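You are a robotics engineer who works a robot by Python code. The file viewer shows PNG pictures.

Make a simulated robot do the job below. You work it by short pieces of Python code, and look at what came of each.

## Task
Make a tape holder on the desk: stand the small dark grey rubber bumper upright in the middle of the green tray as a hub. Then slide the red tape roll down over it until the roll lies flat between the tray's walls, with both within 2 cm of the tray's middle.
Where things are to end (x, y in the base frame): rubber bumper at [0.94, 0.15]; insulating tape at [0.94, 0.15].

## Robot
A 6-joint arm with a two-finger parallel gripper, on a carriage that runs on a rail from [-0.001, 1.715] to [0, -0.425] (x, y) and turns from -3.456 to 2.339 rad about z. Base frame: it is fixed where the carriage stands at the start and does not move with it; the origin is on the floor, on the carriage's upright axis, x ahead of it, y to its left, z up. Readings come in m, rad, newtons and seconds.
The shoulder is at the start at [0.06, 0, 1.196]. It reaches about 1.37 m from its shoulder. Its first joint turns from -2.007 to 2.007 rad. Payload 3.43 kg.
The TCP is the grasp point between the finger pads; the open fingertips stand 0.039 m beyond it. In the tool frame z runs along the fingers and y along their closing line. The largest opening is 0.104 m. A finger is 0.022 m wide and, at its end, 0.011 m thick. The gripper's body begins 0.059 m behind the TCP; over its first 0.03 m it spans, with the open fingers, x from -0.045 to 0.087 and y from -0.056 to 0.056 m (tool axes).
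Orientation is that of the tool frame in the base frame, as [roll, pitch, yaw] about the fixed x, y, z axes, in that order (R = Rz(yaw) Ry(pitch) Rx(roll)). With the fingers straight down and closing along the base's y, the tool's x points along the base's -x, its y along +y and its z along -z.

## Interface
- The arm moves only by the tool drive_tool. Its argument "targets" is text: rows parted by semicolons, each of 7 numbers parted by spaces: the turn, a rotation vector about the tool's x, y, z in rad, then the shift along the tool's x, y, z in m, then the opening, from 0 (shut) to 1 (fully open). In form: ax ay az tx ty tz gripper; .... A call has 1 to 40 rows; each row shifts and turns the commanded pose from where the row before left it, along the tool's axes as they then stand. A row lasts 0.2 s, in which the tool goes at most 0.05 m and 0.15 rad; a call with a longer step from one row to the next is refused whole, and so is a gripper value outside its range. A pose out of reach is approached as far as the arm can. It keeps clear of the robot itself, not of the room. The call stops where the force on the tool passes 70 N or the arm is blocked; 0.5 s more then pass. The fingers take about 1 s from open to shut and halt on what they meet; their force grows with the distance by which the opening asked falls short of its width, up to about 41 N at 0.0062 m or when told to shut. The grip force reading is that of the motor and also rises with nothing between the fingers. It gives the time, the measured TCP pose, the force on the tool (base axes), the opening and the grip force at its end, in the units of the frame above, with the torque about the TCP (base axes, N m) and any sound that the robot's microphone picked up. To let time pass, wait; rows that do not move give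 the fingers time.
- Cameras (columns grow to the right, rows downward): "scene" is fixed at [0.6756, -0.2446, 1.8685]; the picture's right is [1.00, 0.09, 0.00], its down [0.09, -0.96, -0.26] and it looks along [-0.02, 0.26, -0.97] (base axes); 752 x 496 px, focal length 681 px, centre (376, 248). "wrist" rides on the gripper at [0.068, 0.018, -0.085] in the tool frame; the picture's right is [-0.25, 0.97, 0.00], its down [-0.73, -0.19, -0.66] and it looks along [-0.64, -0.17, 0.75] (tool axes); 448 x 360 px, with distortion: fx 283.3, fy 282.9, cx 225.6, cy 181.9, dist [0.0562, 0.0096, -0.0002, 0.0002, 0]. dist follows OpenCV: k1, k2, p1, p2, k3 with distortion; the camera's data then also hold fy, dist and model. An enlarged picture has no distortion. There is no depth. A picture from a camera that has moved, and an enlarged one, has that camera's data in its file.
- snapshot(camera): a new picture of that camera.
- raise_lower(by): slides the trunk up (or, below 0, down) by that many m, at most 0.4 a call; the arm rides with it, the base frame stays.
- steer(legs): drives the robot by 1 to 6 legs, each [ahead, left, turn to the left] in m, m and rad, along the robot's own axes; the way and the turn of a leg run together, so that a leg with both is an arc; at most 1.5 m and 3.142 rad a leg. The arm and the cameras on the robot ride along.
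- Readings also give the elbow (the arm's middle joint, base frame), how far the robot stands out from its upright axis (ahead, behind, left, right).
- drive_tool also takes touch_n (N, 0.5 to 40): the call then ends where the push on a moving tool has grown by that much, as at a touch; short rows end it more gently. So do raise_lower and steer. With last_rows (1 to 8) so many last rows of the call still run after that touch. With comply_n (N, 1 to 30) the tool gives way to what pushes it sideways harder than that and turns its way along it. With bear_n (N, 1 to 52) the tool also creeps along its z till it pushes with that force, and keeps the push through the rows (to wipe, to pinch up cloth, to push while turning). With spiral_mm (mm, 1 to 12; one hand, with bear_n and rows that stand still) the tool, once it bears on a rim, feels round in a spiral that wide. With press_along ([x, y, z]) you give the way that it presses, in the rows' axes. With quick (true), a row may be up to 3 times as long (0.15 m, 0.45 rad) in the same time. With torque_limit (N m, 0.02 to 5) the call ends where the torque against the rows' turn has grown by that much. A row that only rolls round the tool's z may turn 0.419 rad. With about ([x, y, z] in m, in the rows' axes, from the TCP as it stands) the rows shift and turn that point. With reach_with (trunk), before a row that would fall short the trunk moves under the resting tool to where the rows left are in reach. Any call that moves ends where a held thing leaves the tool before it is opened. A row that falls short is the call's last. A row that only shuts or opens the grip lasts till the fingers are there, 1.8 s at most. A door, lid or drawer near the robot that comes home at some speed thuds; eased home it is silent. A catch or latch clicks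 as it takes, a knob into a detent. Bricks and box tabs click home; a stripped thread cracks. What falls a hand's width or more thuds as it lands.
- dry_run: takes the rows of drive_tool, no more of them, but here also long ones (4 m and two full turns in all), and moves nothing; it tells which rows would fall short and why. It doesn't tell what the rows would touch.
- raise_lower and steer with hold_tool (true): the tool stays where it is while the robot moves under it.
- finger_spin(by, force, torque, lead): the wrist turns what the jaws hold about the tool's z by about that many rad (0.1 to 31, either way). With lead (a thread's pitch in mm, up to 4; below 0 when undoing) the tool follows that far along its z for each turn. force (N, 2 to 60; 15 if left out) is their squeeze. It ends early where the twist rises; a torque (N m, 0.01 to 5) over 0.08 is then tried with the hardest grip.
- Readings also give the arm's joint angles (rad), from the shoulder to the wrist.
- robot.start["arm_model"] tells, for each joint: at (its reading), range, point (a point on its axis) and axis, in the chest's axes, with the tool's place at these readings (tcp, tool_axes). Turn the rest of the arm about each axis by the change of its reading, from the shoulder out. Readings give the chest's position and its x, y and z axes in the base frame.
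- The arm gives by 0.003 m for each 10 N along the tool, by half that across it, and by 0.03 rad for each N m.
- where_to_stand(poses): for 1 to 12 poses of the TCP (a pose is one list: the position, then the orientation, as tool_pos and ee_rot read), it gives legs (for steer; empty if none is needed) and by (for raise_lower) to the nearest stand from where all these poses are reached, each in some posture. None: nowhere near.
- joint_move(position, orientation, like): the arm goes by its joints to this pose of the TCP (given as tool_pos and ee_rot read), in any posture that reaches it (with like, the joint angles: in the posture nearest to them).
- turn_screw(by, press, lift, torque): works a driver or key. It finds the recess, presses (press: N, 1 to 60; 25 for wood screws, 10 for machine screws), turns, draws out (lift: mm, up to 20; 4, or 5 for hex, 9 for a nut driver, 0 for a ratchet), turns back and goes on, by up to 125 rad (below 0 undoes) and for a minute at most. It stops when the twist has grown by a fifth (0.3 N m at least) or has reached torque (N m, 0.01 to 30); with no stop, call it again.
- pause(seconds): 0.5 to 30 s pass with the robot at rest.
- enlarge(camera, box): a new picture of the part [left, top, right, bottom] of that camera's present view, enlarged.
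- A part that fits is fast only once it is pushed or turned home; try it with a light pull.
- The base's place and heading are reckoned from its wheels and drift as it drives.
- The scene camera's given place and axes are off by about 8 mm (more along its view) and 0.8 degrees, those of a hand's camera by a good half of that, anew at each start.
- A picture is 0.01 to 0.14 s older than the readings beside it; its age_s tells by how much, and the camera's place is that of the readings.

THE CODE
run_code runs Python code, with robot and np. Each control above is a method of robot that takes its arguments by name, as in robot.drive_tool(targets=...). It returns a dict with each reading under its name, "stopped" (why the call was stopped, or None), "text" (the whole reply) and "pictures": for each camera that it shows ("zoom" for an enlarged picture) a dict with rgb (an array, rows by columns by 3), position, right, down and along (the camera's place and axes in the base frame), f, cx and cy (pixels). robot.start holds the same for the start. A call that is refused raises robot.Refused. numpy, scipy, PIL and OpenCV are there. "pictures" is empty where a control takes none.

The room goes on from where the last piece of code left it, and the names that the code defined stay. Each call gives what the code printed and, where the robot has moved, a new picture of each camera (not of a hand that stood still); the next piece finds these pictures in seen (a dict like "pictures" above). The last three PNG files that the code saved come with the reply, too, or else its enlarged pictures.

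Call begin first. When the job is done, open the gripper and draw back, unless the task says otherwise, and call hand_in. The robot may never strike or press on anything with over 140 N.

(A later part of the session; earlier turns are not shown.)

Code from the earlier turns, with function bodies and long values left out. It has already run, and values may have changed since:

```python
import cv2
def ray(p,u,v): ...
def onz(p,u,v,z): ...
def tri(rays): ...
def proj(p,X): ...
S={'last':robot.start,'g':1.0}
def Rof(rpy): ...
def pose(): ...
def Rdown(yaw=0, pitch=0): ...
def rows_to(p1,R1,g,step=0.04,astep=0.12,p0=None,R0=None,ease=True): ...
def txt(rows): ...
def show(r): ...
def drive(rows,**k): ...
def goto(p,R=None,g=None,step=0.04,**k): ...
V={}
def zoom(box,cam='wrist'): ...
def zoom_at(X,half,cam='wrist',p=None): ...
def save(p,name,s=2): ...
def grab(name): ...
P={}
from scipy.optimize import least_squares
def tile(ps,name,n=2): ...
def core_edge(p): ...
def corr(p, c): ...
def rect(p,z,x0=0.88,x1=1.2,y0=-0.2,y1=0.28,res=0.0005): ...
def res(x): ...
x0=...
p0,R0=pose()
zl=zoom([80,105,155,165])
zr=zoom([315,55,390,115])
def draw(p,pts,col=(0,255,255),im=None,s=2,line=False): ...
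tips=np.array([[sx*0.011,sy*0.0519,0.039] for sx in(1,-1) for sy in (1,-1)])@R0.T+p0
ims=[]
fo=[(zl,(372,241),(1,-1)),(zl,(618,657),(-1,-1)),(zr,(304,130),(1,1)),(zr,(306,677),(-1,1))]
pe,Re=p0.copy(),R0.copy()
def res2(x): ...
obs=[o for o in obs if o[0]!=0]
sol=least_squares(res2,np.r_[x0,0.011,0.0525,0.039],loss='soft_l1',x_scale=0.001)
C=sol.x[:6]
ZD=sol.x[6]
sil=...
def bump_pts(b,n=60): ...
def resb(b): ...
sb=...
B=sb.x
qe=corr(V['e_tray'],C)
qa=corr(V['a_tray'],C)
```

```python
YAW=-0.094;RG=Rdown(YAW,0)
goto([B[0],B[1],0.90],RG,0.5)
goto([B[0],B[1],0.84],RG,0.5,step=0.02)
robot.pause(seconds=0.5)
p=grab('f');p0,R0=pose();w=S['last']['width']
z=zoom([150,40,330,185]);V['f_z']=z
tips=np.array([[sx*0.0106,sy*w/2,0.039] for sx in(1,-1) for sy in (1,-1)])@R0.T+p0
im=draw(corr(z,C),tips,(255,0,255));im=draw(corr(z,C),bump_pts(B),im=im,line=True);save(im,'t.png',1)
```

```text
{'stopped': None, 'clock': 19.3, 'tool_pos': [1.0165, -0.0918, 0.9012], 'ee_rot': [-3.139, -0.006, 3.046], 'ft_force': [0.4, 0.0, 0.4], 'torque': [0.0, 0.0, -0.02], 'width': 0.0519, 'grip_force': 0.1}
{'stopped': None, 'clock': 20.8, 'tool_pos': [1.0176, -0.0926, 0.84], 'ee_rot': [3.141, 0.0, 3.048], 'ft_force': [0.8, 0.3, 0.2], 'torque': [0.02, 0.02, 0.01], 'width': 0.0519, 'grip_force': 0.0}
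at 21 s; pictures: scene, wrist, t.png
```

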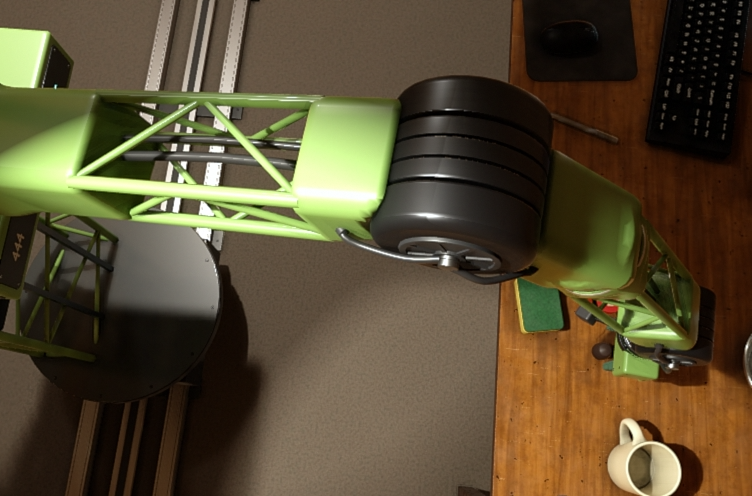

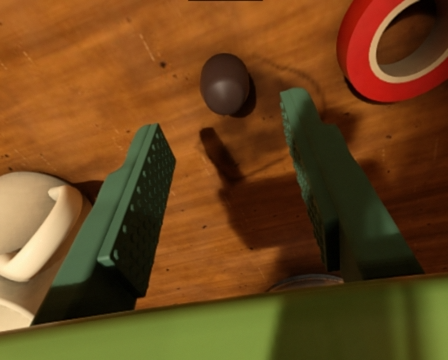

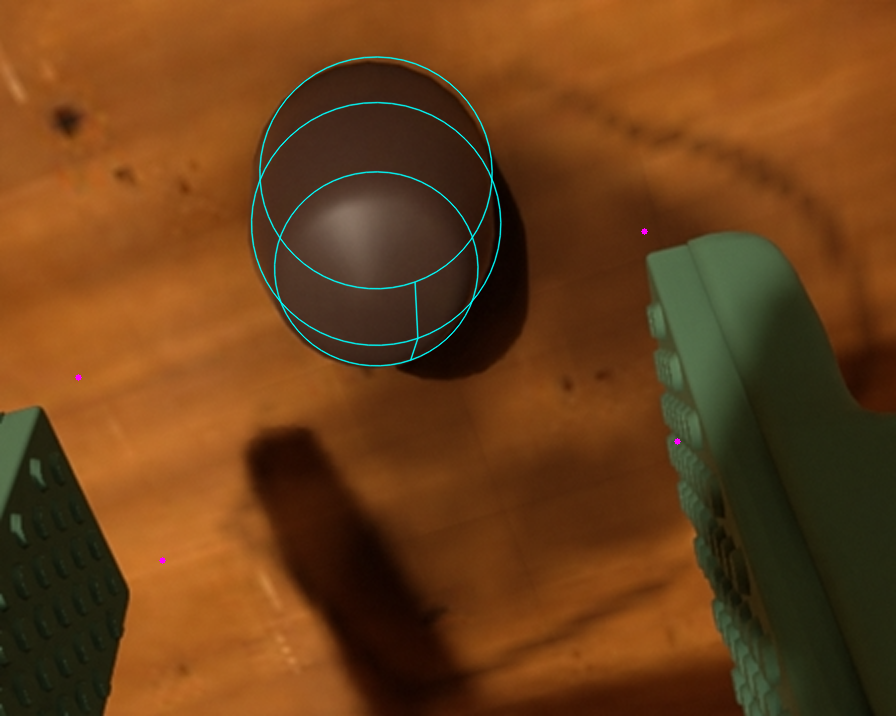

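```python
def tool_on_x(q,u,v,x,p0,R0):
    o,d=ray(q,u,v);o=R0.T@(o-p0);d=R0.T@d;return o+d*(x-o[0])/d[0]
q=corr(V['f_z'],C)
for u,v,x in[(40,407,.0106),(129,595,-.0106),(648,257,.0106)]:print(tool_on_x(q,u/2,v/2,x,p0,R0))
print('open')
for z,uv,(sx,sy) in fo:print(tool_on_x(corr(z,C),uv[0]/2,uv[1]/2,sx*.0106,pe,Re))
print('bases')
for k,pts,pp in(('f',[(98,260,1),(143,297,-1),(328,270,1)],(p0,R0)),('e',[(28,247,1),(78,281,-1),(429,170,1),(415,226,-1)],(pe,Re))):
    for u,v,s in pts:print(k,tool_on_x(corr(V[k],C),u,v,s*.0106,*pp))
drive([[0,0,0,0,0,0,0.27]]);robot.pause(seconds=0.5)
p=grab('g');z=zoom([150,40,330,185]);V['g_z']=z;save(z,'t.png')
```

```text
[ 0.0106 -0.0289  0.0347]
[-0.0106 -0.0287  0.034 ]
[0.0106 0.0255 0.0338]
open
[ 0.0106 -0.0512  0.0392]
[-0.0106 -0.0516  0.0394]
[0.0106 0.0518 0.0385]
[-0.0106  0.0517  0.0388]
bases
f [ 0.0106 -0.0321 -0.0353]
f [-0.0106 -0.0297 -0.0353]
f [ 0.0106  0.023  -0.0474]
e [ 0.0106 -0.0544 -0.0287]
e [-0.0106 -0.053  -0.028 ]
e [ 0.0106  0.0513 -0.0284]
e [-0.0106  0.0519 -0.0275]
{'stopped': None, 'clock': 21.9, 'tool_pos': [1.0174, -0.0926, 0.8403], 'ee_rot': [3.141, 0.001, 3.048], 'ft_force': [-0.3, -0.6, 0.1], 'torque': [0.03, 0.0, -0.01], 'width': 0.0277, 'grip_force': 0.0}
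at 22 s; pictures: scene, wrist, t.png
```

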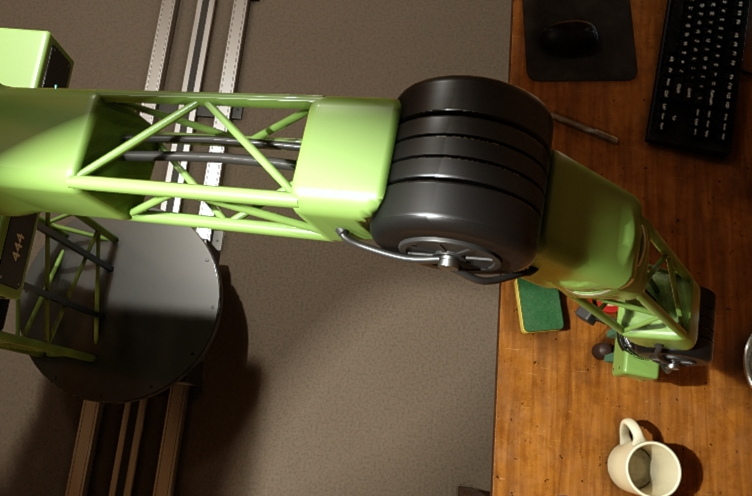

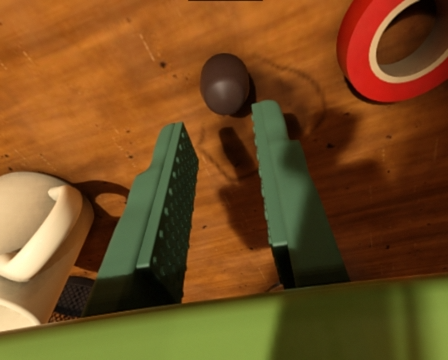

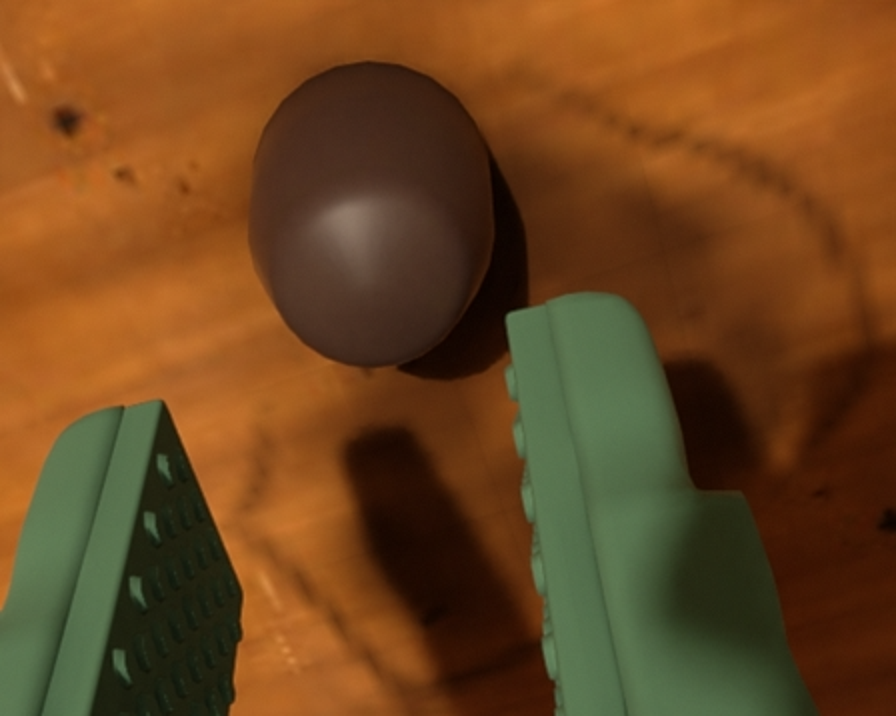

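```python
p0,R0=pose();q=corr(V['g_z'],C)
for u,v,x in[(163,401,.0106),(242,595,-.0106),(506,315,.0106)]:print(tool_on_x(q,u/2,v/2,x,p0,R0))
for u,v,s in [(137,265,1),(273,245,1)]:print(tool_on_x(corr(V['g'],C),u,v,s*.0106,p0,R0))
print(R0.T@(q['position']-p0))
z=zoom([580,310,680,390],'scene')
z=zoom([100,80,350,300])
```

```text
[ 0.0106 -0.0166  0.0301]
[-0.0106 -0.0167  0.03  ]
[0.0106 0.0132 0.0301]
[ 0.0106 -0.0202 -0.0388]
[ 0.0106  0.0132 -0.0395]
[ 0.0638  0.0167 -0.0781]
at 22 s; pictures: 052_zoom.png, 053_zoom.png
```

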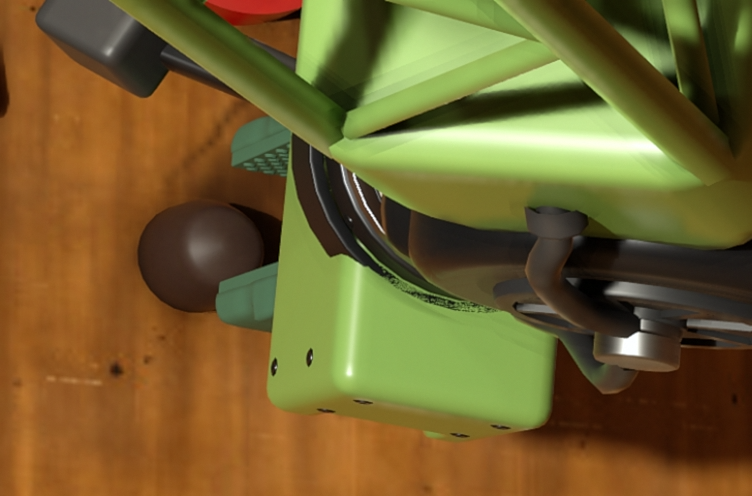

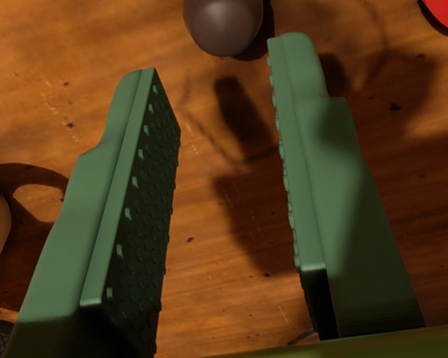

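```python
fo2=[(z_,np.array(uv)/2,s,0,(pe,Re)) for z_,uv,s in fo]
fo2+=[(V['f_z'],np.array(uv)/2,s,1,P['f']) for uv,s in[((40,407),(1,-1)),((129,595),(-1,-1)),((648,257),(1,1))]]
fo2+=[(V['g_z'],np.array(uv)/2,s,2,P['g']) for uv,s in[((163,401),(1,-1)),((242,595),(-1,-1)),((506,315),(1,1))]]
W3=[0.1038,0.0519,0.0277]
def res3(x):
    out=list(res(x[:-5]));hw,st=x[-5:-3];tz=x[-3:]
    for z,uv,(sx,sy),j,(pp,RR) in fo2:
        out+=list((proj(corr(z,x[:6]),pp+RR@np.array([sx*hw,sy*(W3[j]/2+st),tz[j]]))[0]-uv)/(3 if j==0 else 1.3))
    out+=[(hw-0.011)/0.0003,(st-0.001)/0.0005,(tz[0]-0.039)/0.0007]
    return np.array(out)
sol=least_squares(res3,np.r_[x0,0.011,0.001,0.039,0.034,0.03],loss='soft_l1',x_scale=0.001)
print(sol.x[:11],sol.x[-5:],np.std(sol.fun),sol.fun[-23:])
C=sol.x[:6];ZD=sol.x[6];RC=sol.x[7:11]
V['g_bump']=V['g_z'];sil['g']=[(u/2,v/2) for u,v in[(370,62),(300,88),(258,150),(248,230),(270,300),(305,347),(370,367),(440,342),(480,290),(494,220),(488,145),(440,80)]]
def numjac(f,h=1e-4):return lambda b:np.array([(f(b+e*h)-f(b-e*h))/(2*h) for e in np.eye(len(b))]).T
sb=least_squares(resb,B,x_scale=0.001,jac=numjac(resb));print(sb.x,np.std(sb.fun));B=sb.x
print(tri([ray(corr(V['e_tray'],C),178/2,597/2),ray(corr(V['a_tray'],C),114/2,526/2)]))
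cs=np.array([onz(corr(V['e_tray'],C),u/2,v/2,ZD+0.021) for u,v in[(52,213),(765,101),(765,541),(172,610)]]);print(cs.mean(0))
```

```text
[ 0.003  -0.      0.0076  0.002  -0.012   0.0052  0.748   1.0265  0.0022
  0.7673  0.0206] [0.0106 0.0008 0.0392 0.0331 0.029 ] 1.7283493618162218 [-12.0563   0.7972  -9.9329   0.8997  -1.2262  -3.566   -0.1984  -2.3073
   0.5108   0.7771   0.9043   0.1311   0.3401  -0.7037   0.8236  -0.1221
   1.699    0.2866   0.5438   0.0261  -1.4174  -0.3379   0.2172]
[ 1.0162 -0.092   0.0138  0.016   0.0105  0.0274] 2.615310845252307
(array([0.9769, 0.0811, 0.7659]), [0.0001509884133302852, 0.00015098841333029088])
[0.9403 0.1467 0.769 ]
at 22 s; pictures: none, as the robot has not moved
```

```python
drive([[0,0,0,0,0,0,0.46]])
goto([B[0],B[1],0.81],RG,0.46,step=0.015)
r=goto([B[0],B[1],0.785],RG,0.46,step=0.005,touch_n=4)
grab('h');z=zoom([150,50,320,200]);V['h_z']=z
save(draw(corr(z,C),bump_pts(B),line=True),'t.png',1)
```

```text
{'stopped': None, 'clock': 22.9, 'tool_pos': [1.0174, -0.0926, 0.8403], 'ee_rot': [3.141, 0.001, 3.048], 'ft_force': [0.2, 0.5, 0.2], 'torque': [0.01, -0.04, -0.02], 'width': 0.0478, 'grip_force': 0.4}
{'stopped': None, 'clock': 24.2, 'tool_pos': [1.0182, -0.0923, 0.8082], 'ee_rot': [3.141, 0.001, 3.048], 'ft_force': [-0.4, 0.4, 0.2], 'torque': [0.03, 0.05, 0.0], 'width': 0.0478, 'grip_force': 0.0}
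{'stopped': None, 'clock': 25.9, 'tool_pos': [1.0148, -0.0919, 0.7851], 'ee_rot': [3.141, 0.001, 3.048], 'ft_force': [-0.4, 0.2, -0.1], 'torque': [0.0, -0.01, -0.02], 'width': 0.0478, 'grip_force': 0.0}
at 26 s; pictures: scene, wrist, t.png
```

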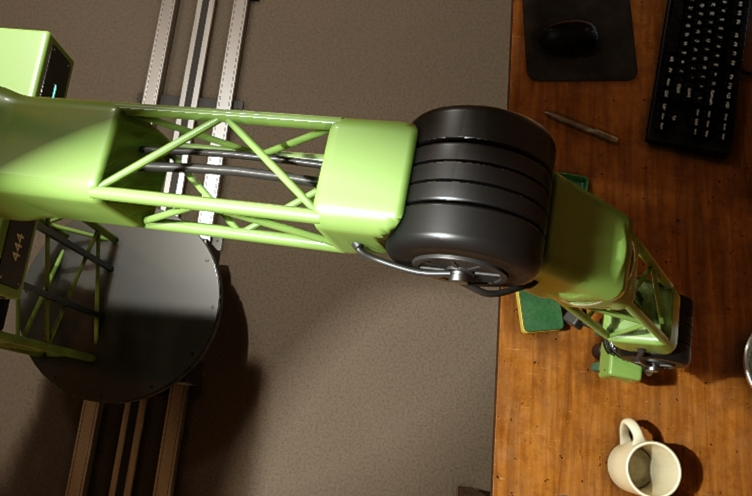

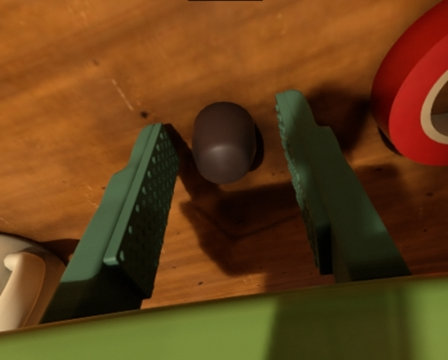

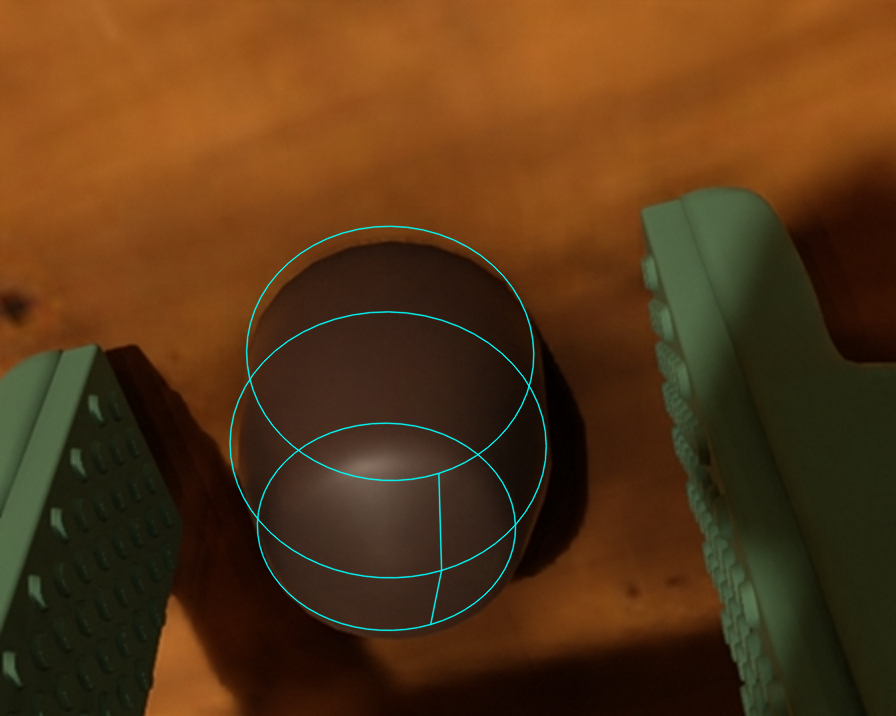

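```python
def rel(d,g=None,n=1,**k):
    R=pose()[1]
    if g is None:g=S['g']
    return drive([[0,0,0]+list(R.T@np.array(d,float)/n)+[g]]*n,**k)
rel([0.002,0,0])
drive([[0,0,0,0,0,0,g] for g in(0.40,0.35,0.31,0.27,0.23,0.22,0.22,0.22)])
grab('i');z=zoom([150,50,320,200]);V['i_z']=z
save(draw(corr(z,C),bump_pts(B),line=True),'t.png',1)
```

```text
{'stopped': None, 'clock': 26.5, 'tool_pos': [1.0152, -0.0913, 0.7855], 'ee_rot': [3.141, 0.001, 3.048], 'ft_force': [0.1, -0.1, 0.3], 'torque': [0.03, -0.03, 0.0], 'width': 0.0478, 'grip_force': 0.1}
{'stopped': None, 'clock': 29.1, 'tool_pos': [1.0151, -0.0913, 0.7852], 'ee_rot': [3.141, 0.001, 3.048], 'ft_force': [-1.1, -0.1, 0.0], 'torque': [-0.03, 0.01, -0.01], 'width': 0.0284, 'grip_force': 24.4}
at 29 s; pictures: scene, wrist, t.png
```

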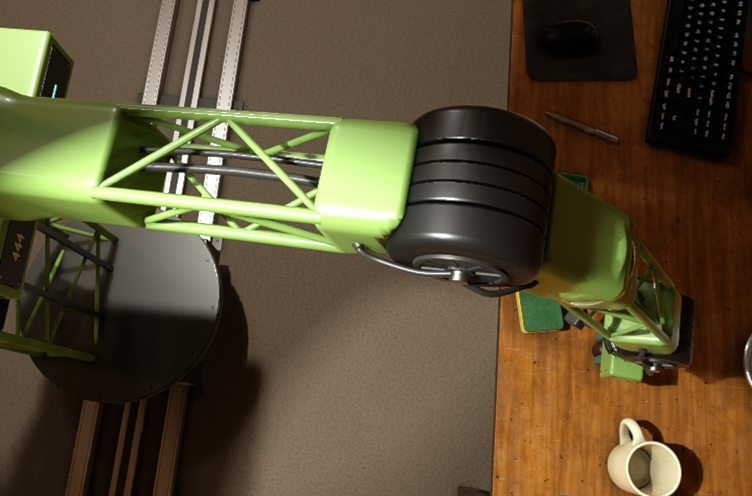

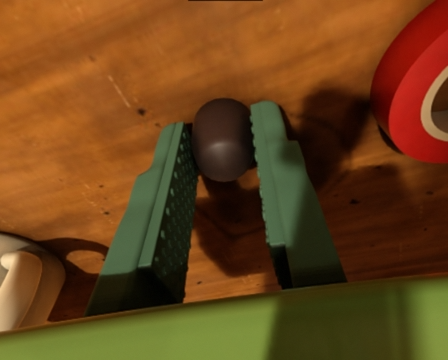

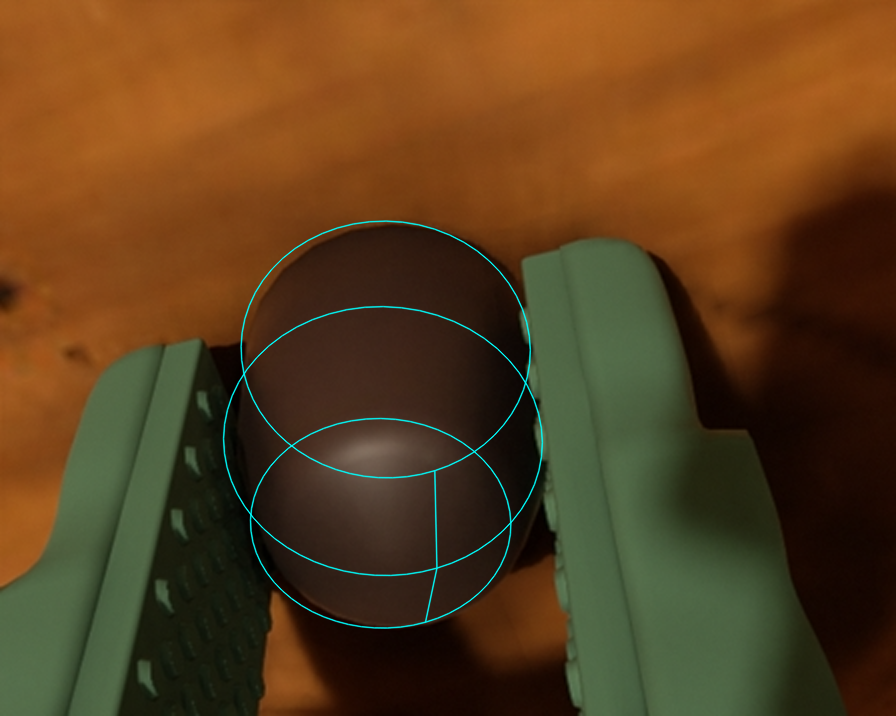

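```python
ZG=pose()[0][2]
rel([0,0,0.02],n=4)
goto([1.015,-0.091,0.87],RG,step=0.02)
T=np.array([0.9403,0.147])
goto([T[0],T[1],0.87],RG,step=0.03)
goto([T[0],T[1],0.825],RG,step=0.015)
robot.pause(seconds=0.5)
grab('j');z=zoom([150,50,320,200]);V['j_z']=z
tile([V['i_z'],z],'t.png')
```

```text
{'stopped': None, 'clock': 30.4, 'tool_pos': [1.0165, -0.0924, 0.8049], 'ee_rot': [3.141, 0.001, 3.048], 'ft_force': [0.3, -0.3, 0.4], 'torque': [0.01, 0.0, 0.02], 'width': 0.0284, 'grip_force': 24.7}
{'stopped': None, 'clock': 32.1, 'tool_pos': [1.0146, -0.092, 0.8701], 'ee_rot': [3.141, 0.001, 3.048], 'ft_force': [-0.4, -0.6, -0.9], 'torque': [0.0, -0.01, 0.02], 'width': 0.0284, 'grip_force': 24.5}
{'stopped': None, 'clock': 34.7, 'tool_pos': [0.9394, 0.1479, 0.8684], 'ee_rot': [3.141, 0.001, 3.048], 'ft_force': [0.2, -0.4, 0.4], 'torque': [-0.01, 0.02, 0.03], 'width': 0.0284, 'grip_force': 23.9}
{'stopped': None, 'clock': 36.1, 'tool_pos': [0.9411, 0.1462, 0.8261], 'ee_rot': [3.141, 0.001, 3.048], 'ft_force': [-0.7, 0.5, -0.7], 'torque': [0.01, -0.03, 0.0], 'width': 0.0284, 'grip_force': 24.5}
at 37 s; pictures: scene, wrist, t.png
```

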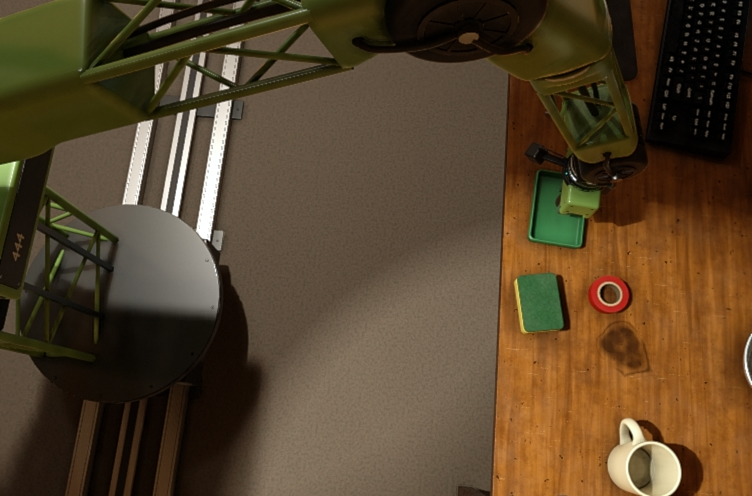

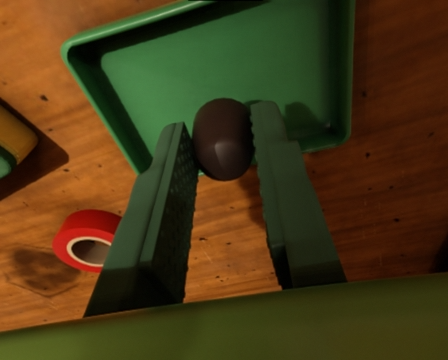

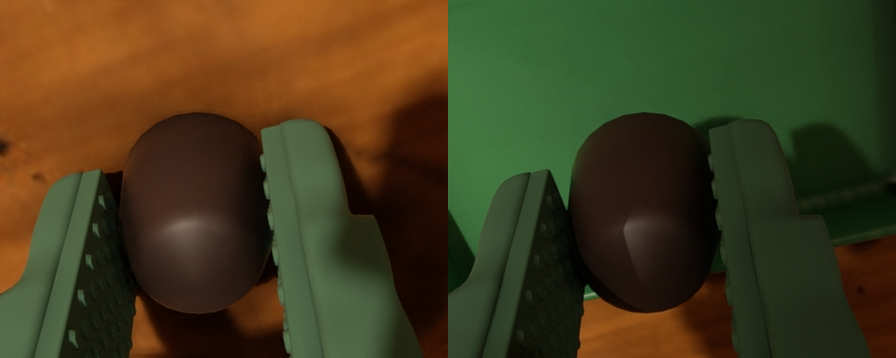

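```python
goto([T[0],T[1],0.797],RG,step=0.008,touch_n=5)
p0,_=pose()
r=rel([0,0,-0.016],n=16,touch_n=3)
r=robot.pause(seconds=0.6);S['last']=r;show(r)
```

```text
{'stopped': None, 'clock': 38.4, 'tool_pos': [0.9395, 0.1477, 0.7977], 'ee_rot': [3.141, 0.001, 3.048], 'ft_force': [0.0, -0.4, -0.4], 'torque': [0.03, 0.02, -0.01], 'width': 0.0284, 'grip_force': 24.4}
{'stopped': "stopped in row 11: the force on the tool changed by as much as was asked; the commanded pose now lies on the row's line, as far along as the tool got", 'clock': 41.1, 'tool_pos': [0.9396, 0.1485, 0.7893], 'ee_rot': [3.141, 0.001, 3.048], 'ft_force': [0.1, 0.7, 0.7], 'torque': [0.03, -0.01, -0.03], 'width': 0.0284, 'grip_force': 24.7}
{'stopped': None, 'clock': 41.7, 'tool_pos': [0.9396, 0.1485, 0.7893], 'ee_rot': [3.141, 0.001, 3.048], 'ft_force': [0.3, 0.2, -0.2], 'torque': [0.03, 0.05, -0.01], 'width': 0.0284, 'grip_force': 24.6}
at 42 s; pictures: scene, wrist
```

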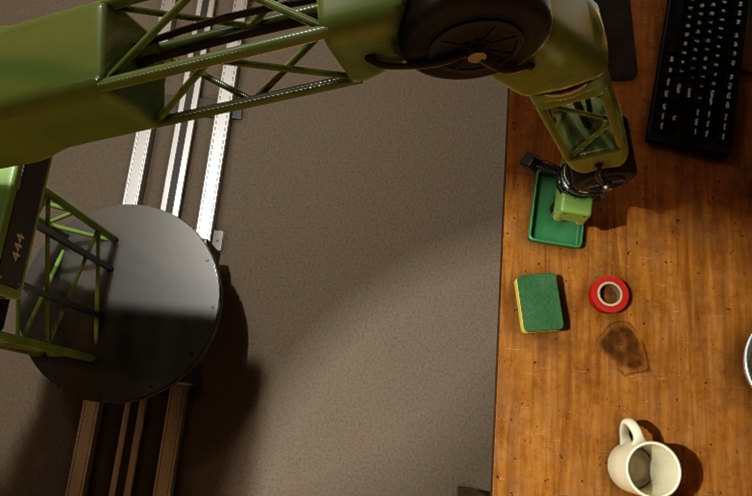

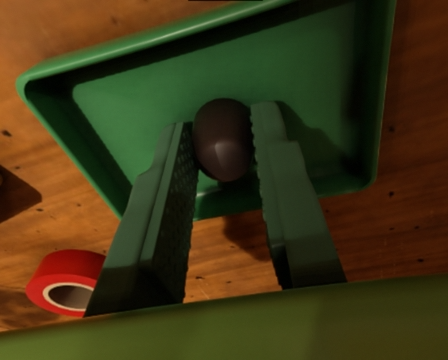

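```python
r=rel([0,0,-0.001],n=2)
r=robot.pause(seconds=0.6);S['last']=r;show(r)
z=zoom([150,50,320,200]);tile([V['j_z'],z],'t.png')
```

```text
{'stopped': None, 'clock': 42.1, 'tool_pos': [0.9396, 0.1486, 0.7893], 'ee_rot': [3.141, 0.001, 3.048], 'ft_force': [-0.5, -0.4, 3.3], 'torque': [-0.01, -0.01, -0.03], 'width': 0.0284, 'grip_force': 23.7}
{'stopped': None, 'clock': 42.7, 'tool_pos': [0.9396, 0.1486, 0.7893], 'ee_rot': [3.141, 0.001, 3.048], 'ft_force': [-0.2, -1.3, 2.5], 'torque': [-0.03, -0.01, 0.0], 'width': 0.0284, 'grip_force': 24.2}
at 43 s; pictures: scene, wrist, t.png
```

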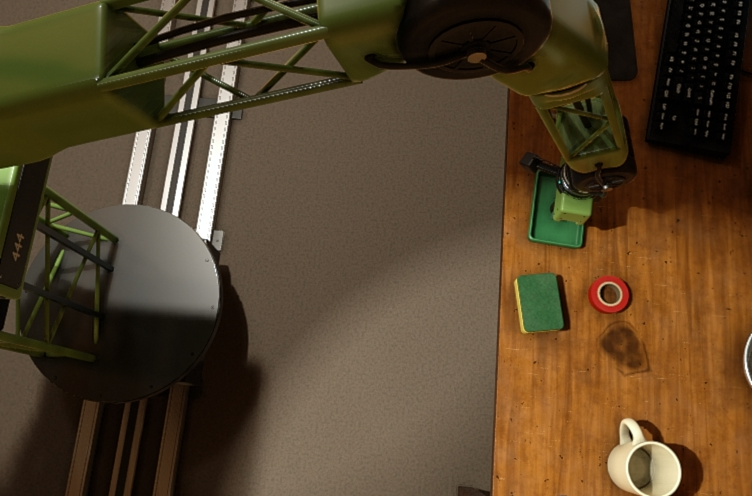

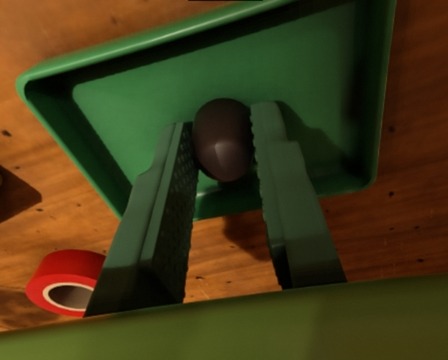

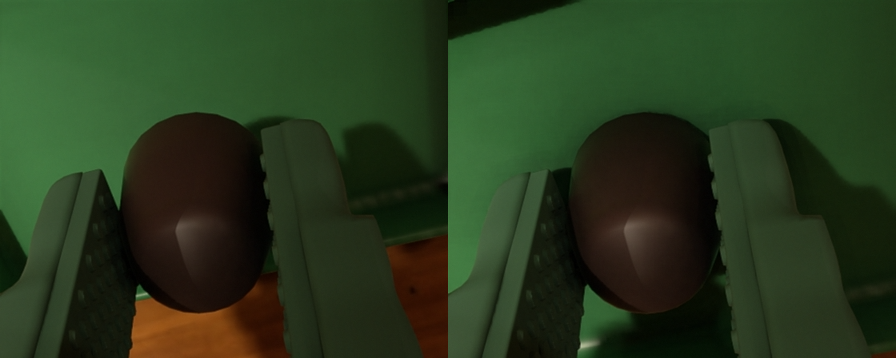

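```python
PB=pose()[0].copy()
rel([0,0,0.0005])
drive([[0,0,0,0,0,0,g] for g in(0.26,0.30,0.34,0.38,0.42,0.42)])
grab('k');V['k_bump']=zoom([150,50,320,200])
rel([0,0,0.05],n=6)
robot.pause(seconds=0.5)
grab('l');V['l_bump']=zoom_at([0.94,0.148,0.765],45)
goto([0.89,0.148,0.87],RG,0.85)
robot.pause(seconds=0.5)
grab('m');V['m_bump']=zoom_at([0.94,0.148,0.765],35);V['m_tray']=zoom_at([0.94,0.148,0.76],95)
tile([V['k_bump'],V['l_bump'],V['m_bump'],V['m_tray']],'t.png')
```

```text
{'stopped': None, 'clock': 43.0, 'tool_pos': [0.9396, 0.1486, 0.7893], 'ee_rot': [3.141, 0.001, 3.048], 'ft_force': [0.3, 0.0, 3.3], 'torque': [0.02, 0.03, -0.02], 'width': 0.0284, 'grip_force': 23.8}
{'stopped': None, 'clock': 44.8, 'tool_pos': [0.941, 0.148, 0.7872], 'ee_rot': [3.141, -0.005, 3.047], 'ft_force': [0.6, -0.5, -0.2], 'torque': [-0.02, -0.01, 0.0], 'width': 0.0436, 'grip_force': 0.0}
{'stopped': None, 'clock': 46.5, 'tool_pos': [0.9415, 0.1491, 0.8382], 'ee_rot': [3.141, -0.005, 3.047], 'ft_force': [0.5, 0.3, -0.1], 'torque': [0.01, -0.03, 0.02], 'width': 0.0436, 'grip_force': 0.1}
{'stopped': None, 'clock': 48.3, 'tool_pos': [0.8879, 0.1486, 0.8689], 'ee_rot': [-3.141, 0.003, 3.047], 'ft_force': [0.1, -0.4, 1.1], 'torque': [-0.01, 0.01, 0.03], 'width': 0.088, 'grip_force': 0.0}
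at 49 s; pictures: scene, wrist, t.png
```

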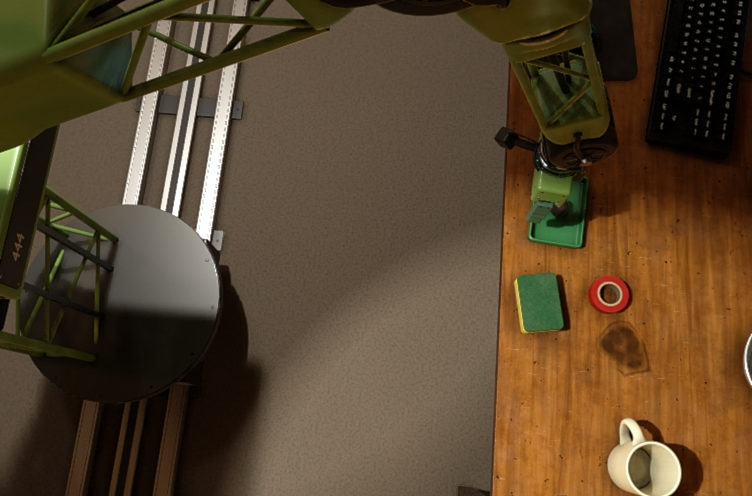

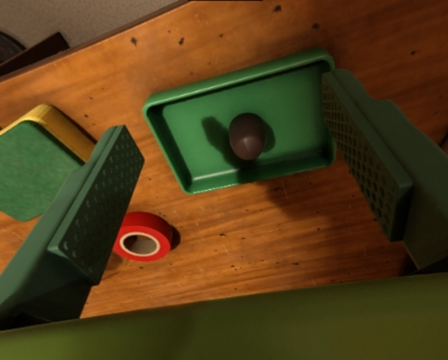

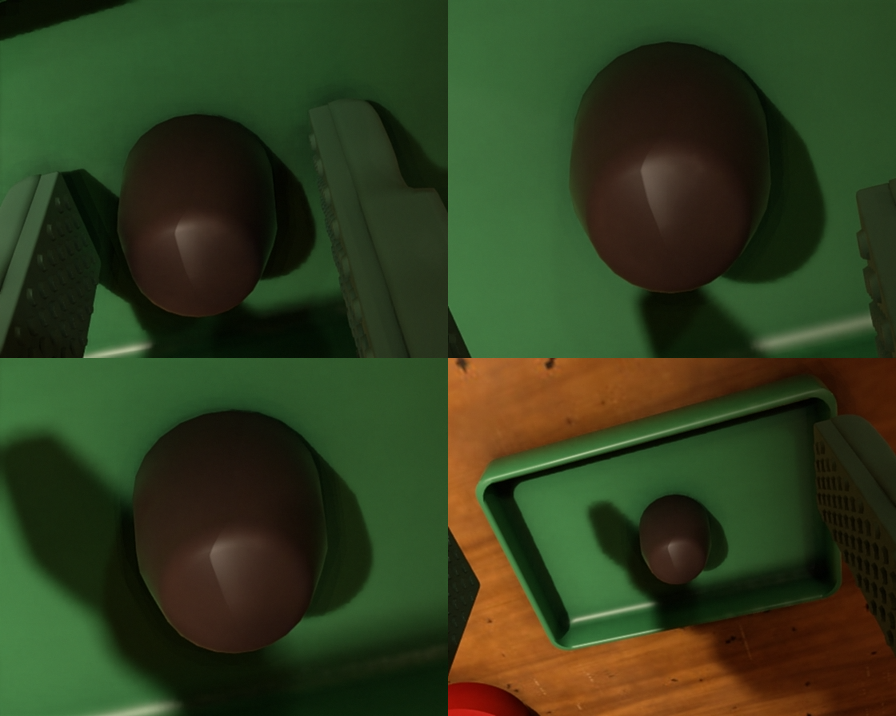

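```python
def bump_edge(p):
    im=cv2.GaussianBlur(p['rgb'].astype(float),(0,0),1)+1
    m=(im[...,0]/im[...,1]>1.0).astype(np.uint8)
    m=cv2.morphologyEx(m,cv2.MORPH_OPEN,np.ones((5,5),np.uint8))
    cs,_=cv2.findContours(m,cv2.RETR_EXTERNAL,cv2.CHAIN_APPROX_NONE)
    return max(cs,key=cv2.contourArea)[:,0].astype(float)
def bpts(x,y,z0,sh,n=60):
    r,h1,r2,h=sh;t=np.linspace(0,2*np.pi,n)
    return np.vstack([np.c_[x+rr*np.cos(t),y+rr*np.sin(t),np.full(n,z0+hh)] for rr,hh in((r,0),(r,h1),(r2,h))])
EB={k:bump_edge(V[k+'_bump'])[::12] for k in 'klm'}
def rb(b,keys='klm'):
    out=[]
    for k in keys:
        hull=cv2.convexHull(proj(corr(V[k+'_bump'],C),bpts(b[0],b[1],b[2],b[3:])).astype(np.float32))
        out+=[cv2.pointPolygonTest(hull,(float(u),float(v)),True) for u,v in EB[k]]
    return np.array(out)
s=least_squares(rb,[0.94,0.148,0.752,*B[2:]],x_scale=0.001,jac=numjac(rb),loss='soft_l1');print(s.x,np.std(s.fun));B2=s.x
tile([draw(corr(V[k+'_bump'],C),bpts(*B2[:3],B2[3:]),s=1,line=True) for k in 'klm'],'t2.png',3)
goto([RC[0],RC[1],0.87],RG,0.76,step=0.03)
goto([RC[0],RC[1],0.825],RG,0.76,step=0.015)
r=robot.pause(seconds=0.5);S['last']=r
grab('n');V['n_roll']=zoom_at([RC[0],RC[1],0.76],80)
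def circ(x,y,z,r,n=80):
    t=np.linspace(0,2*np.pi,n);return np.c_[x+r*np.cos(t),y+r*np.sin(t),np.full(n,z)]
def fitring(p,rad=None,z=None,e=None):
    q=corr(p,C)
    if e is None:e=core_edge(p)[::8]
    def f(x):
        zz=x[2] if z is None else z;rr=rad if z is None else x[2]
        return np.array([np.linalg.norm(onz(q,u,v,zz)[:2]-x[:2])-rr for u,v in e])*1000
    zi=z if z is not None else pose()[0][2]-0.02 if pose()[0][2]<0.79 else 0.767
    X=onz(q,*e.mean(0),zi)
    s=least_squares(f,[X[0],X[1],zi if z is None else 0.02],x_scale=0.001,loss='soft_l1',f_scale=0.2);return s.x,np.std(s.fun)
print(fitring(V['n_roll'],z=RC[2]),fitring(V['n_roll'],rad=RC[3]),RC)
q=corr(V['n_roll'],C);im=draw(q,circ(*RC),line=True);im=draw(q,circ(*RC[:3],0.031),im=im,line=True);save(im,'t.png',1)
```

```text
[0.9442 0.1473 0.7476 0.0128 0.0158 0.0104 0.0274] 3.2358919067967773
{'stopped': None, 'clock': 50.9, 'tool_pos': [1.0271, 0.0003, 0.8693], 'ee_rot': [3.141, 0.001, 3.047], 'ft_force': [0.0, -0.3, 0.8], 'torque': [-0.01, -0.03, -0.01], 'width': 0.0788, 'grip_force': 0.1}
{'stopped': None, 'clock': 52.4, 'tool_pos': [1.0277, 0.0022, 0.8249], 'ee_rot': [-3.14, -0.006, 3.048], 'ft_force': [-0.3, 0.1, 0.9], 'torque': [0.01, -0.01, 0.0], 'width': 0.0788, 'grip_force': 0.1}
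(array([1.0288, 0.0024, 0.0207]), np.float64(0.0687729015891842)) (array([1.0286, 0.0026, 0.7679]), np.float64(0.06849802967344715)) [1.0265 0.0022 0.7673 0.0206]
at 53 s; pictures: scene, wrist, t2.png, t.png
```

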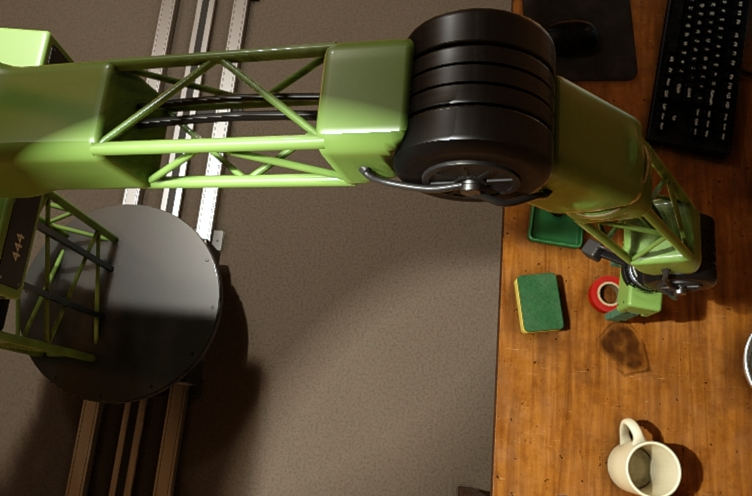

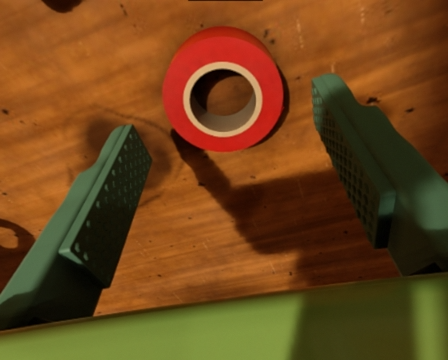

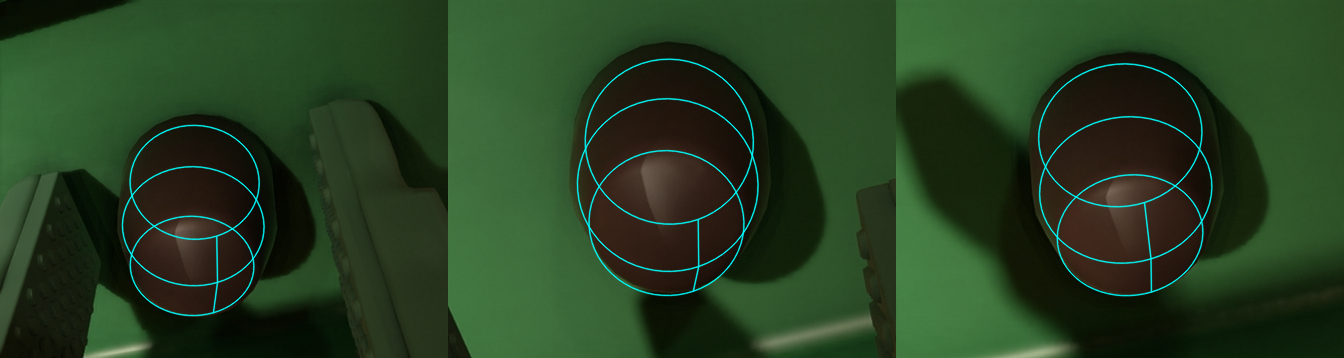

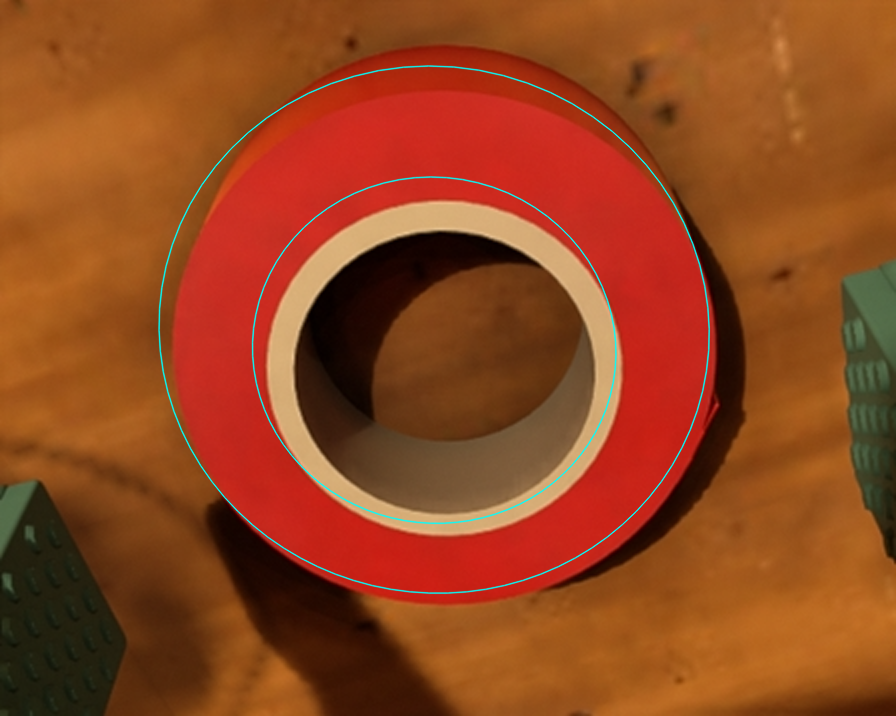

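```python
goto([1.028,0.0025,0.805],RG,0.76,step=0.008,touch_n=5)
goto([1.028,0.0025,0.788],RG,0.76,step=0.004,touch_n=4)
r=robot.pause(seconds=0.5);S['last']=r
grab('o');V['o_roll']=zoom([115,50,335,226])
x,sd=fitring(V['o_roll'],z=RC[2]);print(x,sd,fitring(V['o_roll'],rad=RC[3]))
p0,R0=pose();print('in tool',R0.T@(np.r_[x[:2],RC[2]]-p0))
save(V['o_roll'],'t.png')
```

```text
{'stopped': None, 'clock': 54.2, 'tool_pos': [1.0265, 0.0038, 0.8051], 'ee_rot': [3.14, 0.003, 3.048], 'ft_force': [0.3, 0.4, 0.1], 'torque': [-0.01, 0.03, 0.01], 'width': 0.0788, 'grip_force': 0.0}
{'stopped': None, 'clock': 56.0, 'tool_pos': [1.0296, 0.0015, 0.7877], 'ee_rot': [3.14, 0.003, 3.048], 'ft_force': [-0.5, 1.3, -0.3], 'torque': [0.01, -0.02, 0.02], 'width': 0.0788, 'grip_force': 0.1}
[1.0273 0.0024 0.0206] 0.07254650346498438 (array([1.0273, 0.0024, 0.7673]), np.float64(0.07258362750151597))
in tool [0.0023 0.0007 0.0207]
at 57 s; pictures: scene, wrist, t.png
```

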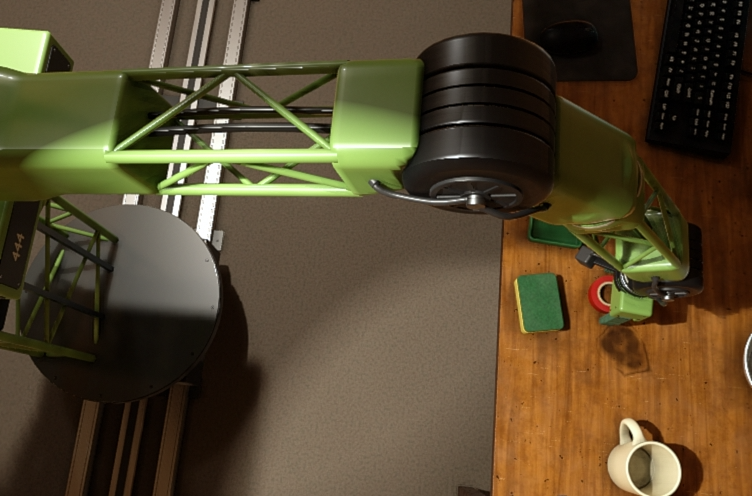

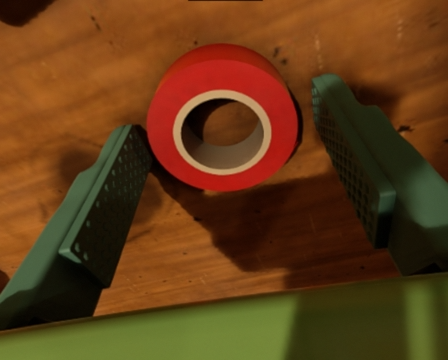

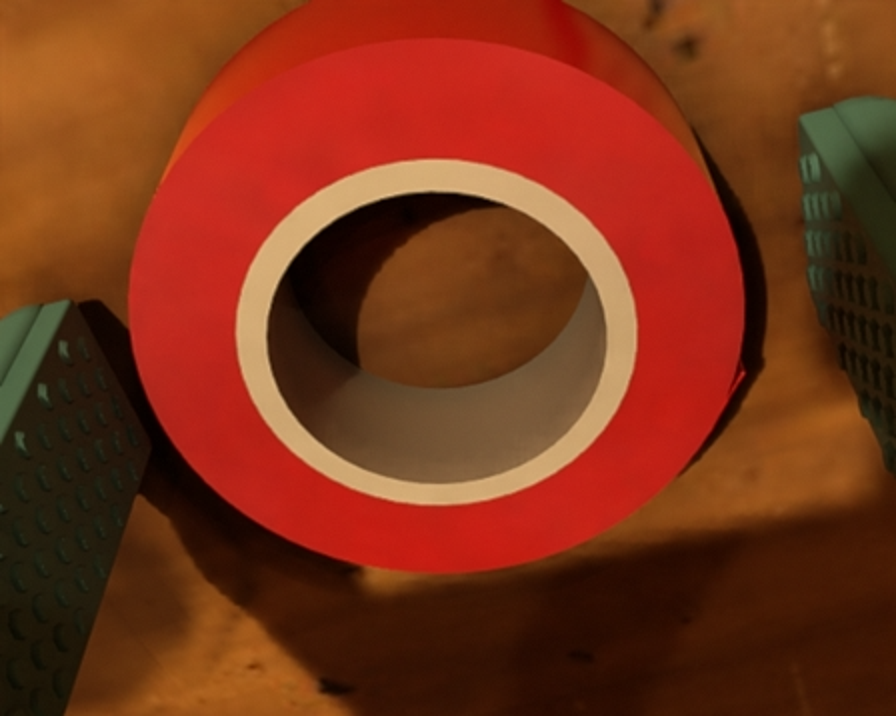

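```python
rel([-0.0015,0.0005,0])
drive([[0,0,0,0,0,0,g] for g in(0.71,0.67,0.63,0.59,0.55,0.54,0.54,0.54)])
grab('p');V['p_roll']=zoom([110,35,340,220])
x,sd=fitring(V['p_roll'],rad=RC[3]);p0,R0=pose();print(x,sd,'in tool',R0.T@(x-p0))
save(V['p_roll'],'t.png')
```

```text
{'stopped': None, 'clock': 56.9, 'tool_pos': [1.0283, 0.0025, 0.7901], 'ee_rot': [3.14, 0.005, 3.048], 'ft_force': [-0.2, 0.2, 0.2], 'torque': [0.01, -0.03, -0.01], 'width': 0.0788, 'grip_force': 0.2}
{'stopped': None, 'clock': 59.7, 'tool_pos': [1.0284, 0.0025, 0.7899], 'ee_rot': [3.14, 0.005, 3.048], 'ft_force': [0.5, 0.0, 1.0], 'torque': [0.01, 0.01, 0.03], 'width': 0.0612, 'grip_force': 25.0}
[1.0274 0.003  0.7668] 0.06343567364259249 in tool [0.0012 0.0003 0.0231]
at 60 s; pictures: scene, wrist, t.png
```

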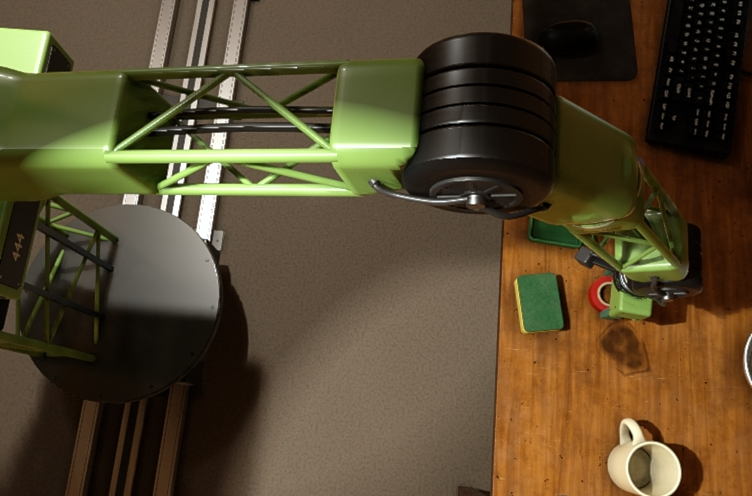

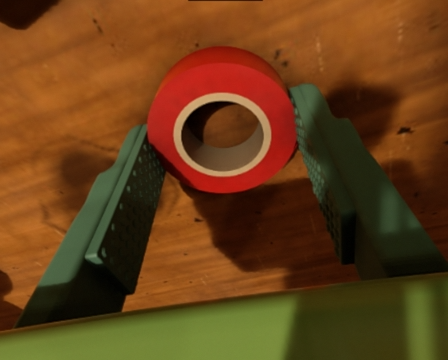

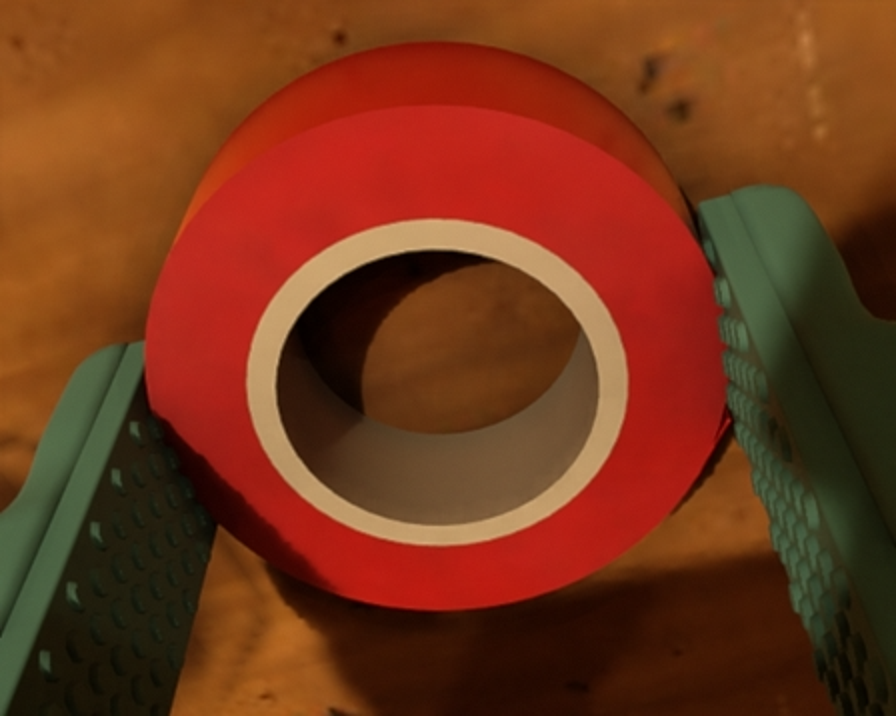

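```python
EB={'k':np.array([(196,114),(160,120),(131,145),(123,178),(118,220),(127,268),(152,303),(197,317),(245,303),(268,265),(277,222),(273,170),(258,138),(232,121)],float),
'l':np.array([(668,42),(625,52),(590,85),(573,130),(570,180),(585,230),(615,272),(670,293),(720,277),(752,235),(771,175),(766,120),(745,75),(710,50)],float)-[448,0],
'm':np.array([(232,410),(185,420),(148,450),(133,500),(137,555),(155,605),(185,640),(235,653),(280,638),(312,595),(327,545),(323,485),(305,445),(270,418)],float)-[0,358]}
s=least_squares(rb,[0.94,0.148,0.752,*B[2:]],x_scale=0.001,jac=numjac(rb),loss='soft_l1');print(s.x,np.std(s.fun));B2=s.x
for k in 'klm':
    f=lambda b:rb(np.r_[b,B2[2:]],k)
    print(k,least_squares(f,B2[:2],x_scale=0.001,jac=numjac(f)).x)
rel([0,0,0.02],n=4)
goto([1.028,0.0025,0.875],RG,step=0.02)
goto([0.942,0.1475,0.875],RG,step=0.03)
r=robot.pause(seconds=0.5);S['last']=r
grab('q');V['q_roll']=zoom([110,35,340,220]);V['q_bump']=zoom([170,0,290,96])
x,sd=fitring(V['q_roll'],rad=RC[3]);p0,R0=pose();print(x,sd,'in tool',R0.T@(x-p0))
tile([V['q_roll'],draw(corr(V['q_bump'],C),bpts(*B2[:3],B2[3:]),s=1,line=True)],'t.png')
```

```text
[0.9431 0.1481 0.7497 0.0146 0.0111 0.0112 0.0258] 1.894484213878275
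k [0.9433 0.1485]
l [0.9431 0.1481]
m [0.9431 0.1479]
{'stopped': None, 'clock': 61.1, 'tool_pos': [1.0276, 0.0027, 0.8089], 'ee_rot': [3.14, 0.005, 3.048], 'ft_force': [-0.8, -0.3, 1.2], 'torque': [0.03, 0.0, 0.01], 'width': 0.0603, 'grip_force': 0.2}
{'stopped': 'stopped in row 4: the held thing left the tool; the commanded pose is now the measured one', 'clock': 62.3, 'tool_pos': [1.0305, 0.0033, 0.8381], 'ee_rot': [-3.138, -0.005, 3.047], 'ft_force': [-0.7, -0.5, 0.0], 'torque': [0.01, 0.0, -0.01], 'width': 0.0558, 'grip_force': 0.0}
{'stopped': None, 'clock': 64.5, 'tool_pos': [0.9406, 0.1484, 0.8732], 'ee_rot': [-3.141, -0.002, 3.049], 'ft_force': [0.5, 0.0, 0.6], 'torque': [0.0, 0.02, 0.01], 'width': 0.0558, 'grip_force': 0.0}
Traceback (most recent call last):
  File "code26", line 14, in <module>
    x,sd=fitring(V['q_roll'],rad=RC[3]);p0,R0=pose();print(x,sd,'in tool',R0.T@(x-p0))
         ~~~~~~~^^^^^^^^^^^^^^^^^^^^^^^
  File "code23", line 28, in fitring
    if e is None:e=core_edge(p)[::8]
                   ~~~~~~~~~^^^
  File "code7", line 16, in core_edge
    c=max(holes,key=cv2.contourArea)[:,0].astype(float)
      ~~~^^^^^^^^^^^^^^^^^^^^^^^^^^^
ValueError: max() iterable argument is empty
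at 65 s; pictures: scene, wrist, 121_zoom.png, 122_zoom.png
```

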